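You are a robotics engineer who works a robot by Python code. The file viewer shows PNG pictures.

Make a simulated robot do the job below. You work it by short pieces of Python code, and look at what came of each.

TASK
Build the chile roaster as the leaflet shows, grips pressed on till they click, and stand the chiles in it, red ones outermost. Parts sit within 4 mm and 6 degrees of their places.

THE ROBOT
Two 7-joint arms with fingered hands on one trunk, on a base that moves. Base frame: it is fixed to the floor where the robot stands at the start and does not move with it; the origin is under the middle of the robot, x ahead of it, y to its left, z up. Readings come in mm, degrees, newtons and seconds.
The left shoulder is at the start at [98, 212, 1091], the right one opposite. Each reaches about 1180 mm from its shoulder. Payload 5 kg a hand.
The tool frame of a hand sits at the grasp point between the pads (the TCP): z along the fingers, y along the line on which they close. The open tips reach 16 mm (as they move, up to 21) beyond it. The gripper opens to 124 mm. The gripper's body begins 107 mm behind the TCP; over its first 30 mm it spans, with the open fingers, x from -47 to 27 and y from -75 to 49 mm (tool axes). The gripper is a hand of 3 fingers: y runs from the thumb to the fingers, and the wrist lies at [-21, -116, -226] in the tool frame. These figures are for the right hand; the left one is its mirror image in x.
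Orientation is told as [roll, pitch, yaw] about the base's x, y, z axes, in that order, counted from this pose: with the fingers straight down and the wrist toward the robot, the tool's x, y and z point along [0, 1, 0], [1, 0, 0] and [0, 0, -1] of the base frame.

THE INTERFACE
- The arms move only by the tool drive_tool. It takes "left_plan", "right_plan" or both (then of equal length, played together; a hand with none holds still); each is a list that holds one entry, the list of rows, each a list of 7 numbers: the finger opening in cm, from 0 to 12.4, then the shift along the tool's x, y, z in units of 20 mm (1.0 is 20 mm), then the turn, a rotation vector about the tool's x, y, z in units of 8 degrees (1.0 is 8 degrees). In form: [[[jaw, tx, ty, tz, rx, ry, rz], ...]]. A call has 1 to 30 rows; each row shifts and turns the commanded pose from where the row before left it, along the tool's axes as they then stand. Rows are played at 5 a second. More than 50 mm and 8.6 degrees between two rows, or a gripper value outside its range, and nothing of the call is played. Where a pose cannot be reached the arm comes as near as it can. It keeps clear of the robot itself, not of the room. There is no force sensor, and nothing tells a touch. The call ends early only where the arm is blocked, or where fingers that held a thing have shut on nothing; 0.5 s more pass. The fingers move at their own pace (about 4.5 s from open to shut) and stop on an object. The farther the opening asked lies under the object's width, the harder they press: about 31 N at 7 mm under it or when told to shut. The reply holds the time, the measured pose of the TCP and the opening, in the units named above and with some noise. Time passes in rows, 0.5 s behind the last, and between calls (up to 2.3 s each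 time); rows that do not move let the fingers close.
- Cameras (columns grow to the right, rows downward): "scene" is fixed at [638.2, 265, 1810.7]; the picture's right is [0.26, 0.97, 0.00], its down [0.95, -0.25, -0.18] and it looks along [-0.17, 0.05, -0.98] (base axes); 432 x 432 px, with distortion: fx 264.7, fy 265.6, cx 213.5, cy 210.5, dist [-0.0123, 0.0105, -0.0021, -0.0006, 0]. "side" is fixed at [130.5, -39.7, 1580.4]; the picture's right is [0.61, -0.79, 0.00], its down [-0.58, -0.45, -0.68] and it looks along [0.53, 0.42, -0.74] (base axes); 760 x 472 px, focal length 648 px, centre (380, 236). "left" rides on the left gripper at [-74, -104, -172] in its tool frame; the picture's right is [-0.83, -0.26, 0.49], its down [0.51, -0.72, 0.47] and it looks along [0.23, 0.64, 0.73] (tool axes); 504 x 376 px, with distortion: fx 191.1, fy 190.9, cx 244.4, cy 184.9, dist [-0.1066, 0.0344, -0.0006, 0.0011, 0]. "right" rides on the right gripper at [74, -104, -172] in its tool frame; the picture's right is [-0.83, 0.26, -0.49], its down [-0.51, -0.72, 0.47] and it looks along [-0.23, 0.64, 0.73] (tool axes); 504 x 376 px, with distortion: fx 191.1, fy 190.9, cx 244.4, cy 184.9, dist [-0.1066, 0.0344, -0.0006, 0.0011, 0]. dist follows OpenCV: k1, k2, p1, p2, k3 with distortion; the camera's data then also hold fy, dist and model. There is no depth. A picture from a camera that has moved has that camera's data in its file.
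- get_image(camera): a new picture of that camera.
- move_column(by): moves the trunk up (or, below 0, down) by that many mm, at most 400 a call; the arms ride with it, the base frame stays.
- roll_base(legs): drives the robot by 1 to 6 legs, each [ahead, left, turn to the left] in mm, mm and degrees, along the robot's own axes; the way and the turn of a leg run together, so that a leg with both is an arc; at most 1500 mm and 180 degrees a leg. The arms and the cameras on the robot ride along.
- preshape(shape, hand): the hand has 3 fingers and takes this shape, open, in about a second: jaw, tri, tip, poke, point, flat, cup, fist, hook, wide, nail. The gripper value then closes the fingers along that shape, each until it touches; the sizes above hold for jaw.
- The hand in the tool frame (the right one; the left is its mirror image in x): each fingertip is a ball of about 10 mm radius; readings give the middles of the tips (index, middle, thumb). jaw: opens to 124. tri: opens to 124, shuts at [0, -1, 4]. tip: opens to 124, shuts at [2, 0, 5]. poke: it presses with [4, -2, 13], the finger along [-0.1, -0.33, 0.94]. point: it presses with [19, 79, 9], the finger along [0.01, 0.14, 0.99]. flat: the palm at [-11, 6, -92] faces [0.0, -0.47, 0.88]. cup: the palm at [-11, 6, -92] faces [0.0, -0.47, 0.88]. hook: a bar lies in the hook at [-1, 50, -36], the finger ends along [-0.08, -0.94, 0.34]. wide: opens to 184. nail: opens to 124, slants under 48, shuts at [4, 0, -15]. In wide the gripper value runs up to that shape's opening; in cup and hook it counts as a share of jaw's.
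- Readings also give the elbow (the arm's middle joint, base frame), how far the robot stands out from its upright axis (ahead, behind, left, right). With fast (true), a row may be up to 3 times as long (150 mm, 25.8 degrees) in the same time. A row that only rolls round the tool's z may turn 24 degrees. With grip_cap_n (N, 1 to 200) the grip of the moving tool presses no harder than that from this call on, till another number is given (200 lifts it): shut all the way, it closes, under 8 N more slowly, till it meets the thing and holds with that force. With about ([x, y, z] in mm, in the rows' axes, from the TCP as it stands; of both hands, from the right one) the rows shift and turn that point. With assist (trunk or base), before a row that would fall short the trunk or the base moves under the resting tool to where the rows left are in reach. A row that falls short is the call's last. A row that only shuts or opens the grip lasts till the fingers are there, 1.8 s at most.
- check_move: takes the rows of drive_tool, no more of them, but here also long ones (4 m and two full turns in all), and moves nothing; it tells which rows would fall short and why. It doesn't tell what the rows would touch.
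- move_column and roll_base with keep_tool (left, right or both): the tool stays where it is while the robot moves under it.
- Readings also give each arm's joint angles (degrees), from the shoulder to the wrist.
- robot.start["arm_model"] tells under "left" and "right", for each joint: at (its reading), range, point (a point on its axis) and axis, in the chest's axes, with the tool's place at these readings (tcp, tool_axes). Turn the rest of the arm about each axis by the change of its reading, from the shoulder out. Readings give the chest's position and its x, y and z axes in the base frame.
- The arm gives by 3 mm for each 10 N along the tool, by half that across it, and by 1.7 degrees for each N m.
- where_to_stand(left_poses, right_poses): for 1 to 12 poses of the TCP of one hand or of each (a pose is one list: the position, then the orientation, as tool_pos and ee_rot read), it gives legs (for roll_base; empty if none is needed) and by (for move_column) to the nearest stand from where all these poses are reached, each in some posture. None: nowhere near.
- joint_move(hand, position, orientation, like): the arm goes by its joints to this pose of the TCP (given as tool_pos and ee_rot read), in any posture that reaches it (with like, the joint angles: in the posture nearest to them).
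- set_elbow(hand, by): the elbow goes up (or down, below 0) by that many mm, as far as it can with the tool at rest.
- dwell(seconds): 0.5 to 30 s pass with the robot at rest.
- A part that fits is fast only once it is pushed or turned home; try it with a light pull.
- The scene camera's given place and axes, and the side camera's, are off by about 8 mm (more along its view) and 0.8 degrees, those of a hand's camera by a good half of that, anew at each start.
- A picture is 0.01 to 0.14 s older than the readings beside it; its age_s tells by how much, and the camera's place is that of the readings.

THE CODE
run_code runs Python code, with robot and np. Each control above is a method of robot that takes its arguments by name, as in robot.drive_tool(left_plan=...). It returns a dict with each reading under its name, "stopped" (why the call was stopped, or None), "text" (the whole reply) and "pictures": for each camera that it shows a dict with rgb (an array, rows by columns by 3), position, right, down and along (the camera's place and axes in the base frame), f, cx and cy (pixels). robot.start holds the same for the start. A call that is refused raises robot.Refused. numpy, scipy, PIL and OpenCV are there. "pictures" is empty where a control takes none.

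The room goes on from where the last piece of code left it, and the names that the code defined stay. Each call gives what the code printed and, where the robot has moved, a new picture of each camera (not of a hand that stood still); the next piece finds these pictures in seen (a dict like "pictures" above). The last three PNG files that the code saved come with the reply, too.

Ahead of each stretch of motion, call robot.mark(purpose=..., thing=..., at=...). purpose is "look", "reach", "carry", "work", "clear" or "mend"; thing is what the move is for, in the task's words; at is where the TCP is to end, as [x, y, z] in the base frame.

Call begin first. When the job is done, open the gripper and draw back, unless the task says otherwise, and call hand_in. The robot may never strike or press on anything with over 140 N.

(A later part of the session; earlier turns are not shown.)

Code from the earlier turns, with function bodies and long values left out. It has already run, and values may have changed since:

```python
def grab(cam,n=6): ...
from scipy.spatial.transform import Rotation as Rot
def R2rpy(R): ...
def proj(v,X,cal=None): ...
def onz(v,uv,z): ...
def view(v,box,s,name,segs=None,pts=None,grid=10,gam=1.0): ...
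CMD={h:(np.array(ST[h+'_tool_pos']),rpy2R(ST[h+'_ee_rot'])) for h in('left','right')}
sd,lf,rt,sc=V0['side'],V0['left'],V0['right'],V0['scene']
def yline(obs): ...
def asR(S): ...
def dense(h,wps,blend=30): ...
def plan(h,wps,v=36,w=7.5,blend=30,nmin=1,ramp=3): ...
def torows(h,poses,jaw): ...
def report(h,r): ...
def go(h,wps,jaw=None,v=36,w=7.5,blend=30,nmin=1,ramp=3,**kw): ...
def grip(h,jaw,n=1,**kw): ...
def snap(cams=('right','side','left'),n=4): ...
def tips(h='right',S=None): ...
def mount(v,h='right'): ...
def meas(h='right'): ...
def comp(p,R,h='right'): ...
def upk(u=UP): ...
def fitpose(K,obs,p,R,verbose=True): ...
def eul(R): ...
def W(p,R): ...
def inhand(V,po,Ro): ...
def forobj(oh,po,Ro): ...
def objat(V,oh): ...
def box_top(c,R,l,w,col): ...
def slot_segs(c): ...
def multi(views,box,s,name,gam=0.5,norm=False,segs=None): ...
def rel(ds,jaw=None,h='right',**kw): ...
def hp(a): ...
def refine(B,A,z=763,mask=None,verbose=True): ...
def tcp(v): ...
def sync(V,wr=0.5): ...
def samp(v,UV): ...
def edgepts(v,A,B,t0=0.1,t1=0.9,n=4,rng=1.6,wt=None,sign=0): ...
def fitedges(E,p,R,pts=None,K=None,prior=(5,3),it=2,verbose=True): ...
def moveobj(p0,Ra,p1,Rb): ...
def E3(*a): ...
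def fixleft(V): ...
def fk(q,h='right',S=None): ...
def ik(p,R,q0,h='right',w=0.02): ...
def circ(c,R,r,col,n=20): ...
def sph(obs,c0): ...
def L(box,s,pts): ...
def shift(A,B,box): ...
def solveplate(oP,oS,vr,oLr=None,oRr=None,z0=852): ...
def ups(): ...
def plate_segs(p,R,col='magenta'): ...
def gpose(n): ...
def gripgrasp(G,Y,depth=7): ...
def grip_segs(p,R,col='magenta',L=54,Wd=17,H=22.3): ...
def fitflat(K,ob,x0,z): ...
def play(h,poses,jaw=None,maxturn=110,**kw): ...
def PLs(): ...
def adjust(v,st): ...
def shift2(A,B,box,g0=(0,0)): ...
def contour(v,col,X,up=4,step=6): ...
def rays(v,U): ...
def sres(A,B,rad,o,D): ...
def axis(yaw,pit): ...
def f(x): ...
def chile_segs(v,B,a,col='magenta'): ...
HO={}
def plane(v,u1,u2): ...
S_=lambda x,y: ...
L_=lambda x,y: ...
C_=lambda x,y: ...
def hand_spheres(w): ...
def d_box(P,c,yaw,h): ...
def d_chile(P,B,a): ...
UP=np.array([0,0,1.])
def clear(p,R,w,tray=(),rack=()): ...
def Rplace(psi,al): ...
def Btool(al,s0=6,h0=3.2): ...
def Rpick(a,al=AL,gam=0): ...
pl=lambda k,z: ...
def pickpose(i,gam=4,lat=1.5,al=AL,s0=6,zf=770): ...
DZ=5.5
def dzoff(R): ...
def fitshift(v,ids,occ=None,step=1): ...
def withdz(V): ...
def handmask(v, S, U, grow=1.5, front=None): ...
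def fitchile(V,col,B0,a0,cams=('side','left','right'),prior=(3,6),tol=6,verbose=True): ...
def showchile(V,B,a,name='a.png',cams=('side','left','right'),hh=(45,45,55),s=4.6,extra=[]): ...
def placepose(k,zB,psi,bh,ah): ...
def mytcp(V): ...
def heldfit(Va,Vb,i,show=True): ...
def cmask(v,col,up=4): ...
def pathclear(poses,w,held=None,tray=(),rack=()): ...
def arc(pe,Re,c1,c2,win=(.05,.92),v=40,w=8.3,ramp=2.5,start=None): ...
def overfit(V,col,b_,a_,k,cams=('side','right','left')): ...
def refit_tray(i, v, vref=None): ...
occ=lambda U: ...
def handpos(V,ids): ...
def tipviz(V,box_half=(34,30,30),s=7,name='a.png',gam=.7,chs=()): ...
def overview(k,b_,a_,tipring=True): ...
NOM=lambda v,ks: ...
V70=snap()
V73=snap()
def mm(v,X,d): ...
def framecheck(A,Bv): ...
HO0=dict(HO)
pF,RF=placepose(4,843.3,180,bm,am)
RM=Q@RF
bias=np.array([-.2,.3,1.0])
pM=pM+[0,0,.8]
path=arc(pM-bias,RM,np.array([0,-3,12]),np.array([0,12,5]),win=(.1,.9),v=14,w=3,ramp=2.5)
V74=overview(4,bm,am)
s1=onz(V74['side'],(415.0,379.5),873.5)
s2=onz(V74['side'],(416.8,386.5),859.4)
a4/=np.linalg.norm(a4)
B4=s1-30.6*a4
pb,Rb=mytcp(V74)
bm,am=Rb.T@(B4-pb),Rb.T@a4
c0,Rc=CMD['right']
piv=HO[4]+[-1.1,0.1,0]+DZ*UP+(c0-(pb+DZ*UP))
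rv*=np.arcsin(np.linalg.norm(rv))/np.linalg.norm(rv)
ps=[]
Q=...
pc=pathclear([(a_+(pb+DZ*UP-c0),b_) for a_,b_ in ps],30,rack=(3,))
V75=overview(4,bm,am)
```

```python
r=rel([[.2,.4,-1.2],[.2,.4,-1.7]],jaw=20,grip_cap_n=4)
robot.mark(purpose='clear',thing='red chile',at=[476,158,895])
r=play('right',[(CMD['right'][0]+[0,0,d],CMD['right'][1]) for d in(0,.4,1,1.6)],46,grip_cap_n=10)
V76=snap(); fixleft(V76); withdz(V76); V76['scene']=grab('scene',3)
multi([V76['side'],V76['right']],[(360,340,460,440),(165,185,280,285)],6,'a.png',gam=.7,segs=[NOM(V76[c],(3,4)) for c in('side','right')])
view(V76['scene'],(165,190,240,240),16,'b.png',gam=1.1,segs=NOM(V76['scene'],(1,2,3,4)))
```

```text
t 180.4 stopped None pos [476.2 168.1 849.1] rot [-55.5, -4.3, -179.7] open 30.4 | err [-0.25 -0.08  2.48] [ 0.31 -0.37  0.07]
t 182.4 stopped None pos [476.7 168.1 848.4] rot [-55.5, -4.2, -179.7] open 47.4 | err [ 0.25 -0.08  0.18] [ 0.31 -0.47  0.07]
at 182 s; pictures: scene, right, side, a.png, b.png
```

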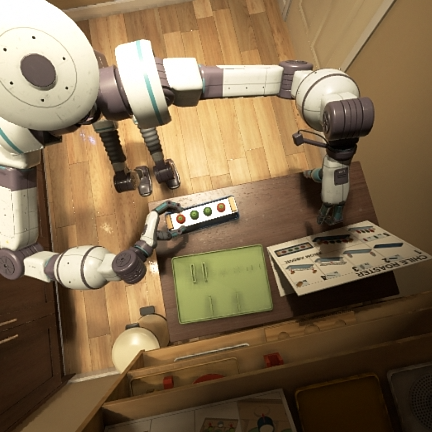

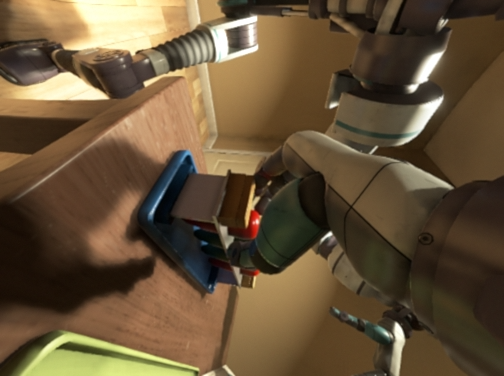

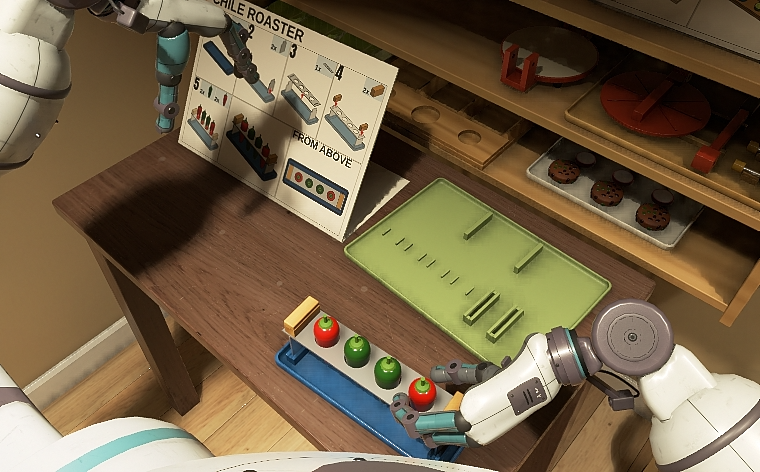

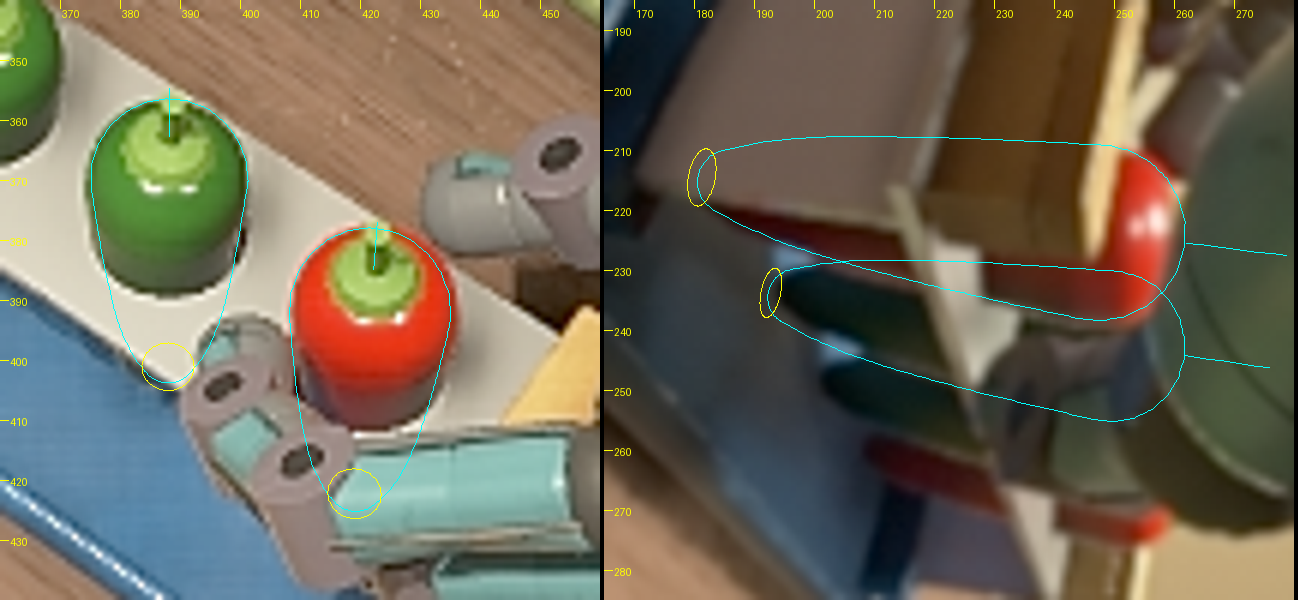

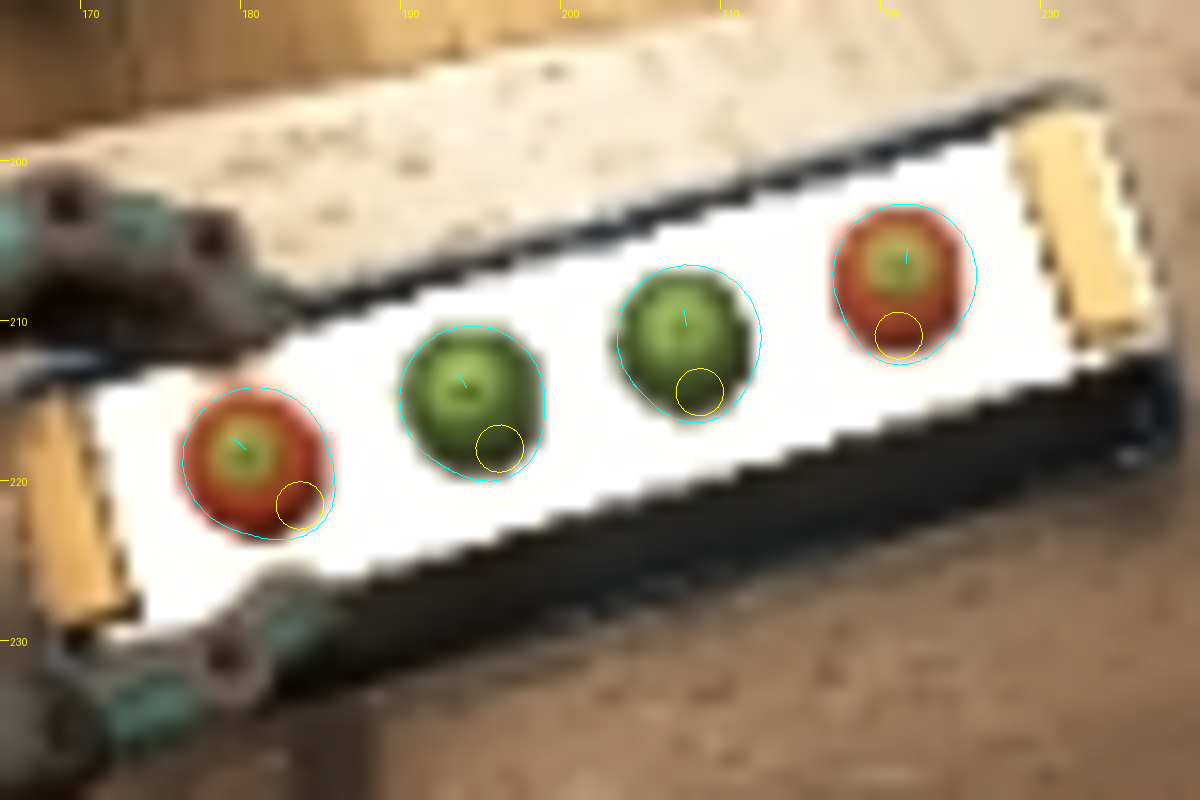

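```python
c0,Rc=CMD['right']
pe=np.array([535,60,1000.])
path=[(c0+d,Rc) for d in np.array([[0,0,3],[0,-1,13],[0,-3,30],[0,-7,52]])]
path+=arc(pe,Rc,np.array([0,-12,50]),np.array([-25,40,-15]),v=34,ramp=1,start=path[-1])
jw=list(np.minimum(124,46+np.arange(1,len(path)+1)*5.5))
pc=pathclear(path,48,rack=(1,2,3,4)); print(len(path),pc); assert min(x[0] for x in pc.values())>3
robot.mark(purpose='clear',thing='chile roaster',at=[float(x) for x in pe])
r=play('right',path,jw,grip_cap_n=200)
V77=snap(); fixleft(V77); withdz(V77); V77['scene']=grab('scene',3)
view(V77['side'],(270,285,490,470),5.5,'a.png',gam=.8,segs=NOM(V77['side'],(1,2,3,4)))
u=proj(V77['right'],[474,230,810])[0].astype(int)
view(V77['right'],(u[0]-80,u[1]-85,u[0]+80,u[1]+75),6.5,'b.png',gam=.6)
view(V77['left'],(385,175,504,295),8,'c.png',gam=.9)
framecheck(V70['side'],V77['side'])
for nm,box in [('pan',(272,345,290,375)),('pan rim',(340,408,380,436)),('leaflet',(290,160,350,215))]: print(nm,'since start',shift(sd,V77['side'],box))
```

```text
10 {'plate': (8.0, 'ix', 0), 'gR': (12.4, 'ix', 0), 'h4': (7.2, 'ix', 0)}
t 185.0 stopped None pos [ 535.4   60.6 1000.8] rot [-55.5, -4.4, -179.7] open 101.7 | err [0.4 0.6 0.8] [ 0.31 -0.27  0.07]
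left grip [0.12 0.05] [ 0.04 -0.19]
pan left corner [ 0. -0.] [0.01 0.  ]
pan right corner [ 0.04 -0.04] [ 0.07 -0.01]
pan right far [-0.06 -0.03] [-0.01  0.09]
near rim [0. 0.] [-0.   -0.01]
H1 top [ 0. -0.] [0.01 0.  ]
H2 top [0.19 0.02] [ 0.13 -0.21]
H4 top [3.42 1.11] [ 1.35 -4.21]
right grip [ 0.12 -0.01] [ 0.1  -0.11]
pan since start [-0.01 -0.02]
pan rim since start [0.02 0.01]
leaflet since start [0. 0.]
at 185 s; pictures: scene, right, side, a.png, b.png, c.png
```

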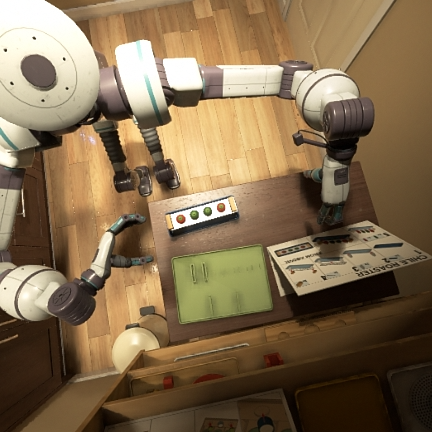

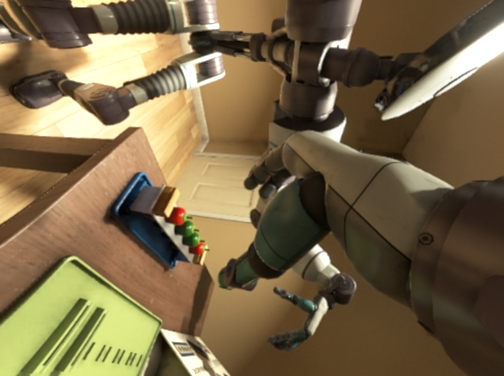

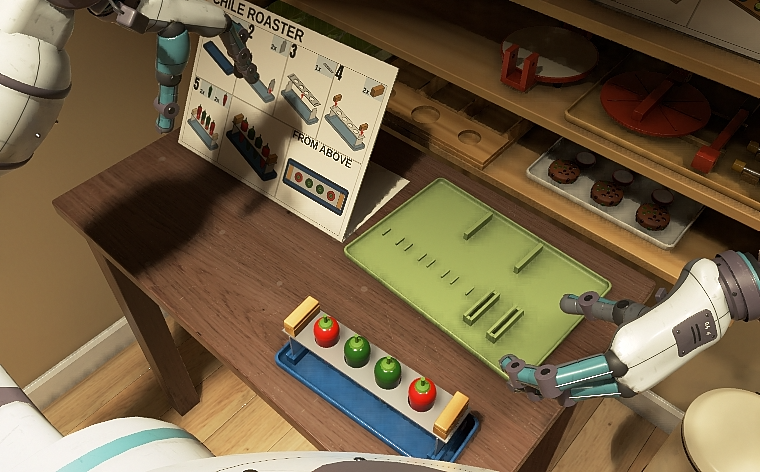

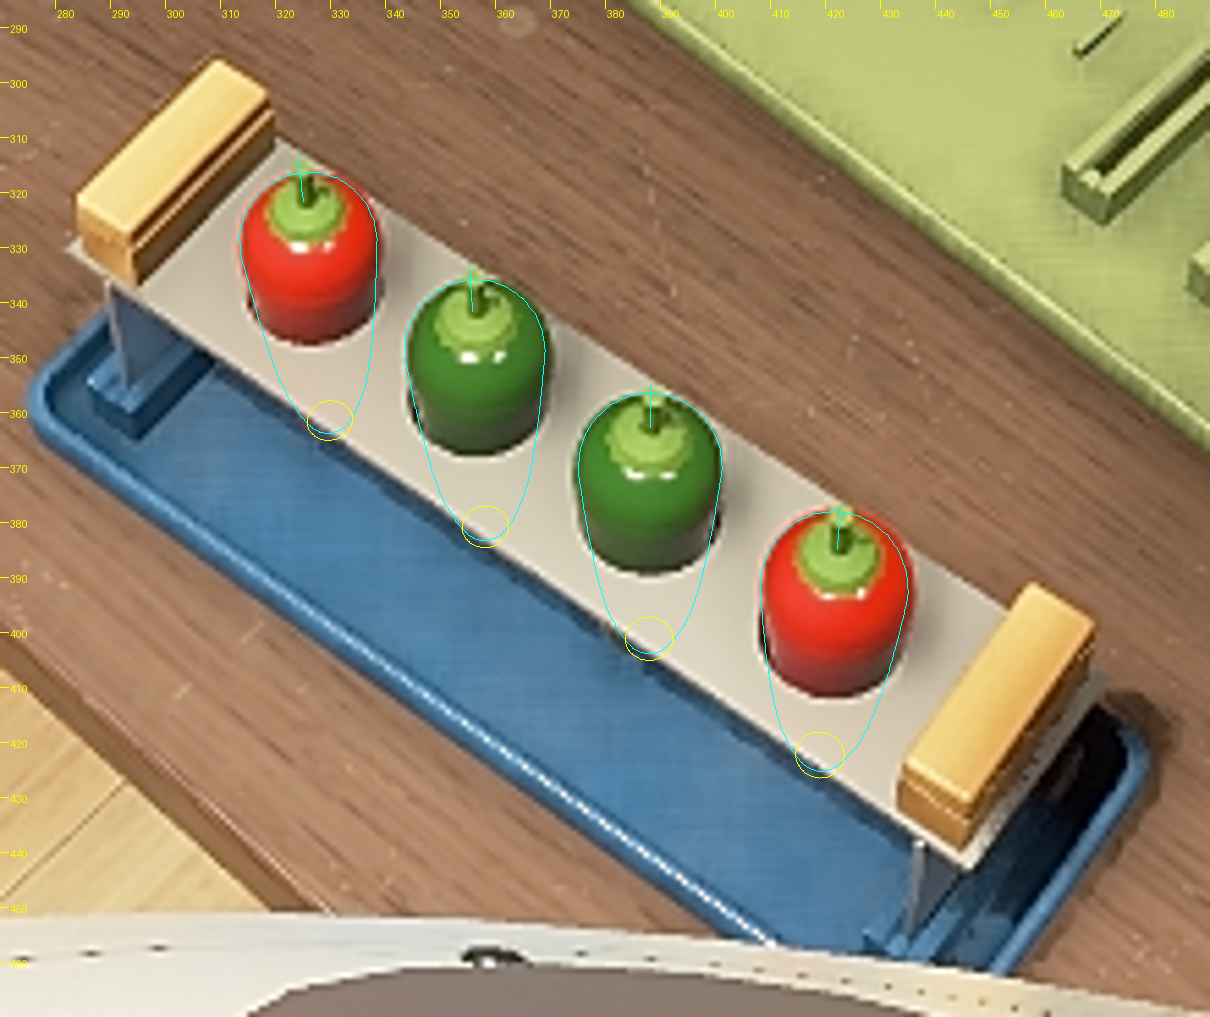

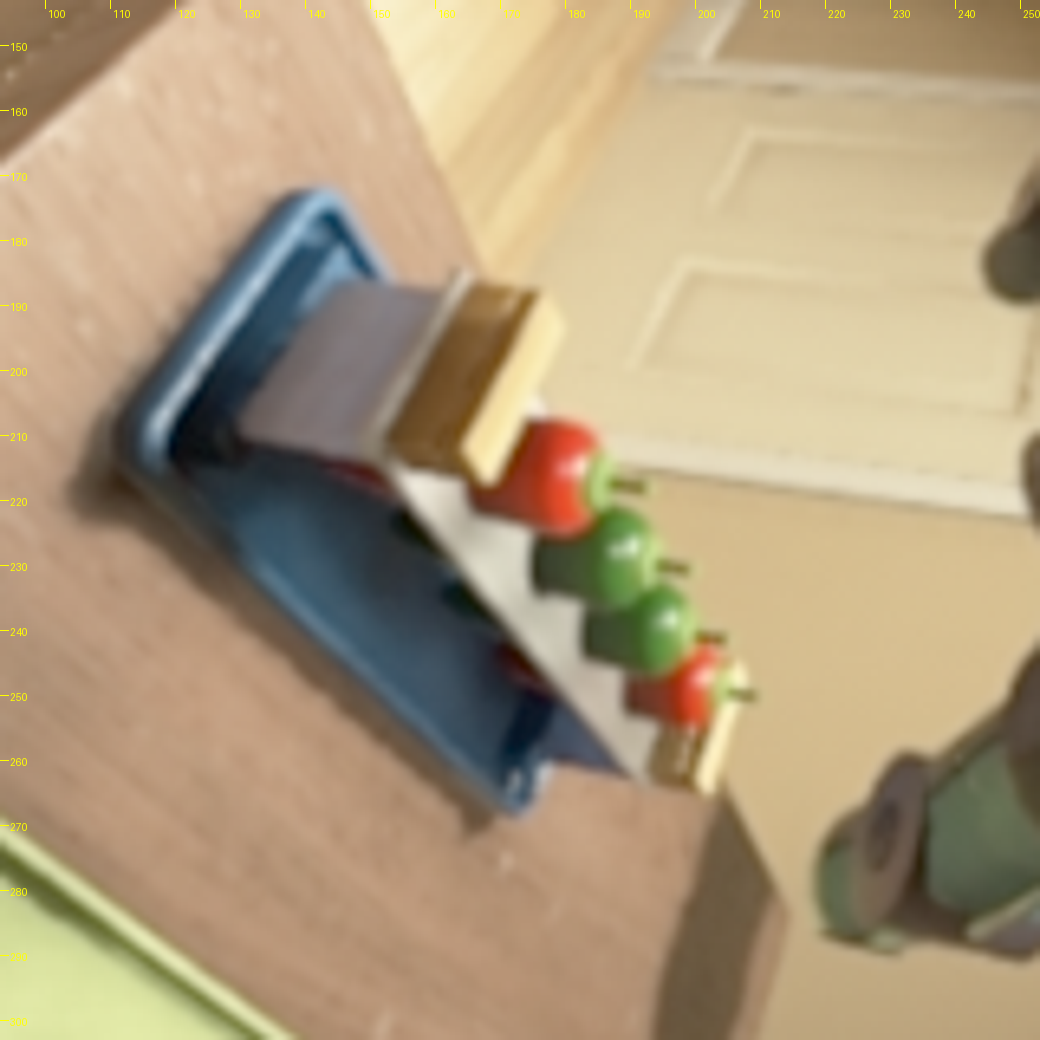

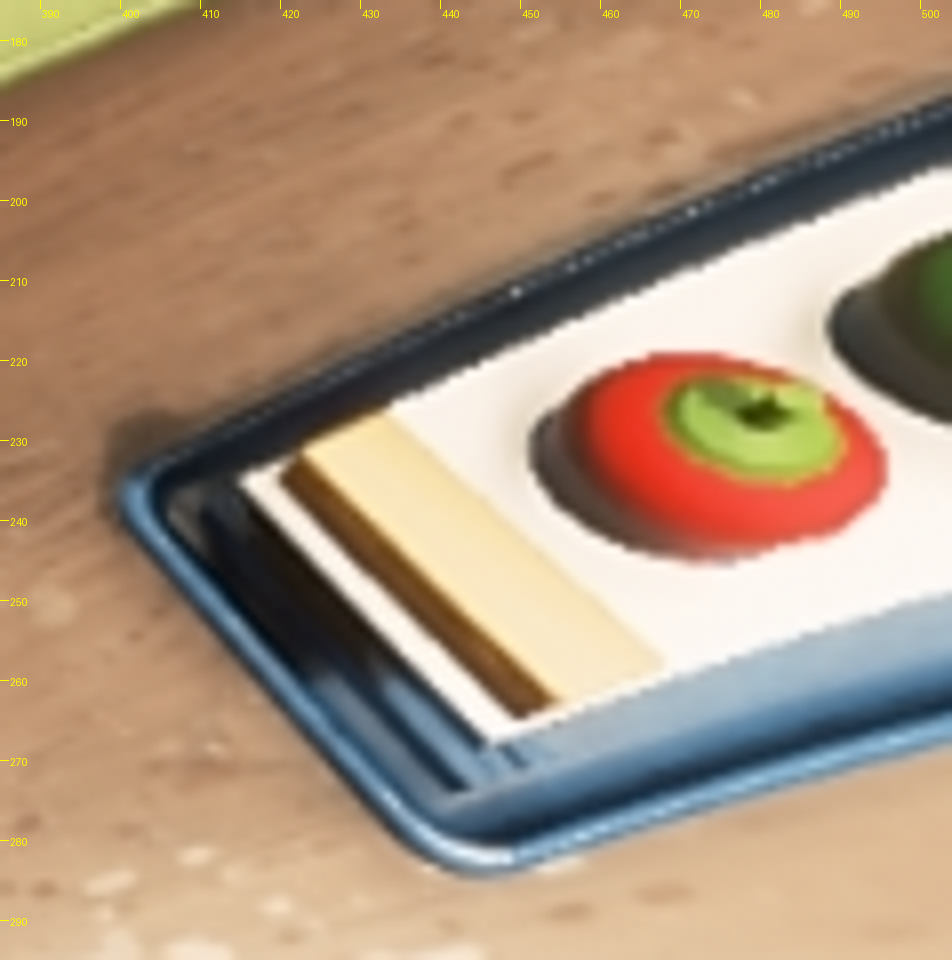

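Request:
hand_in()

```text
Handed in.
```

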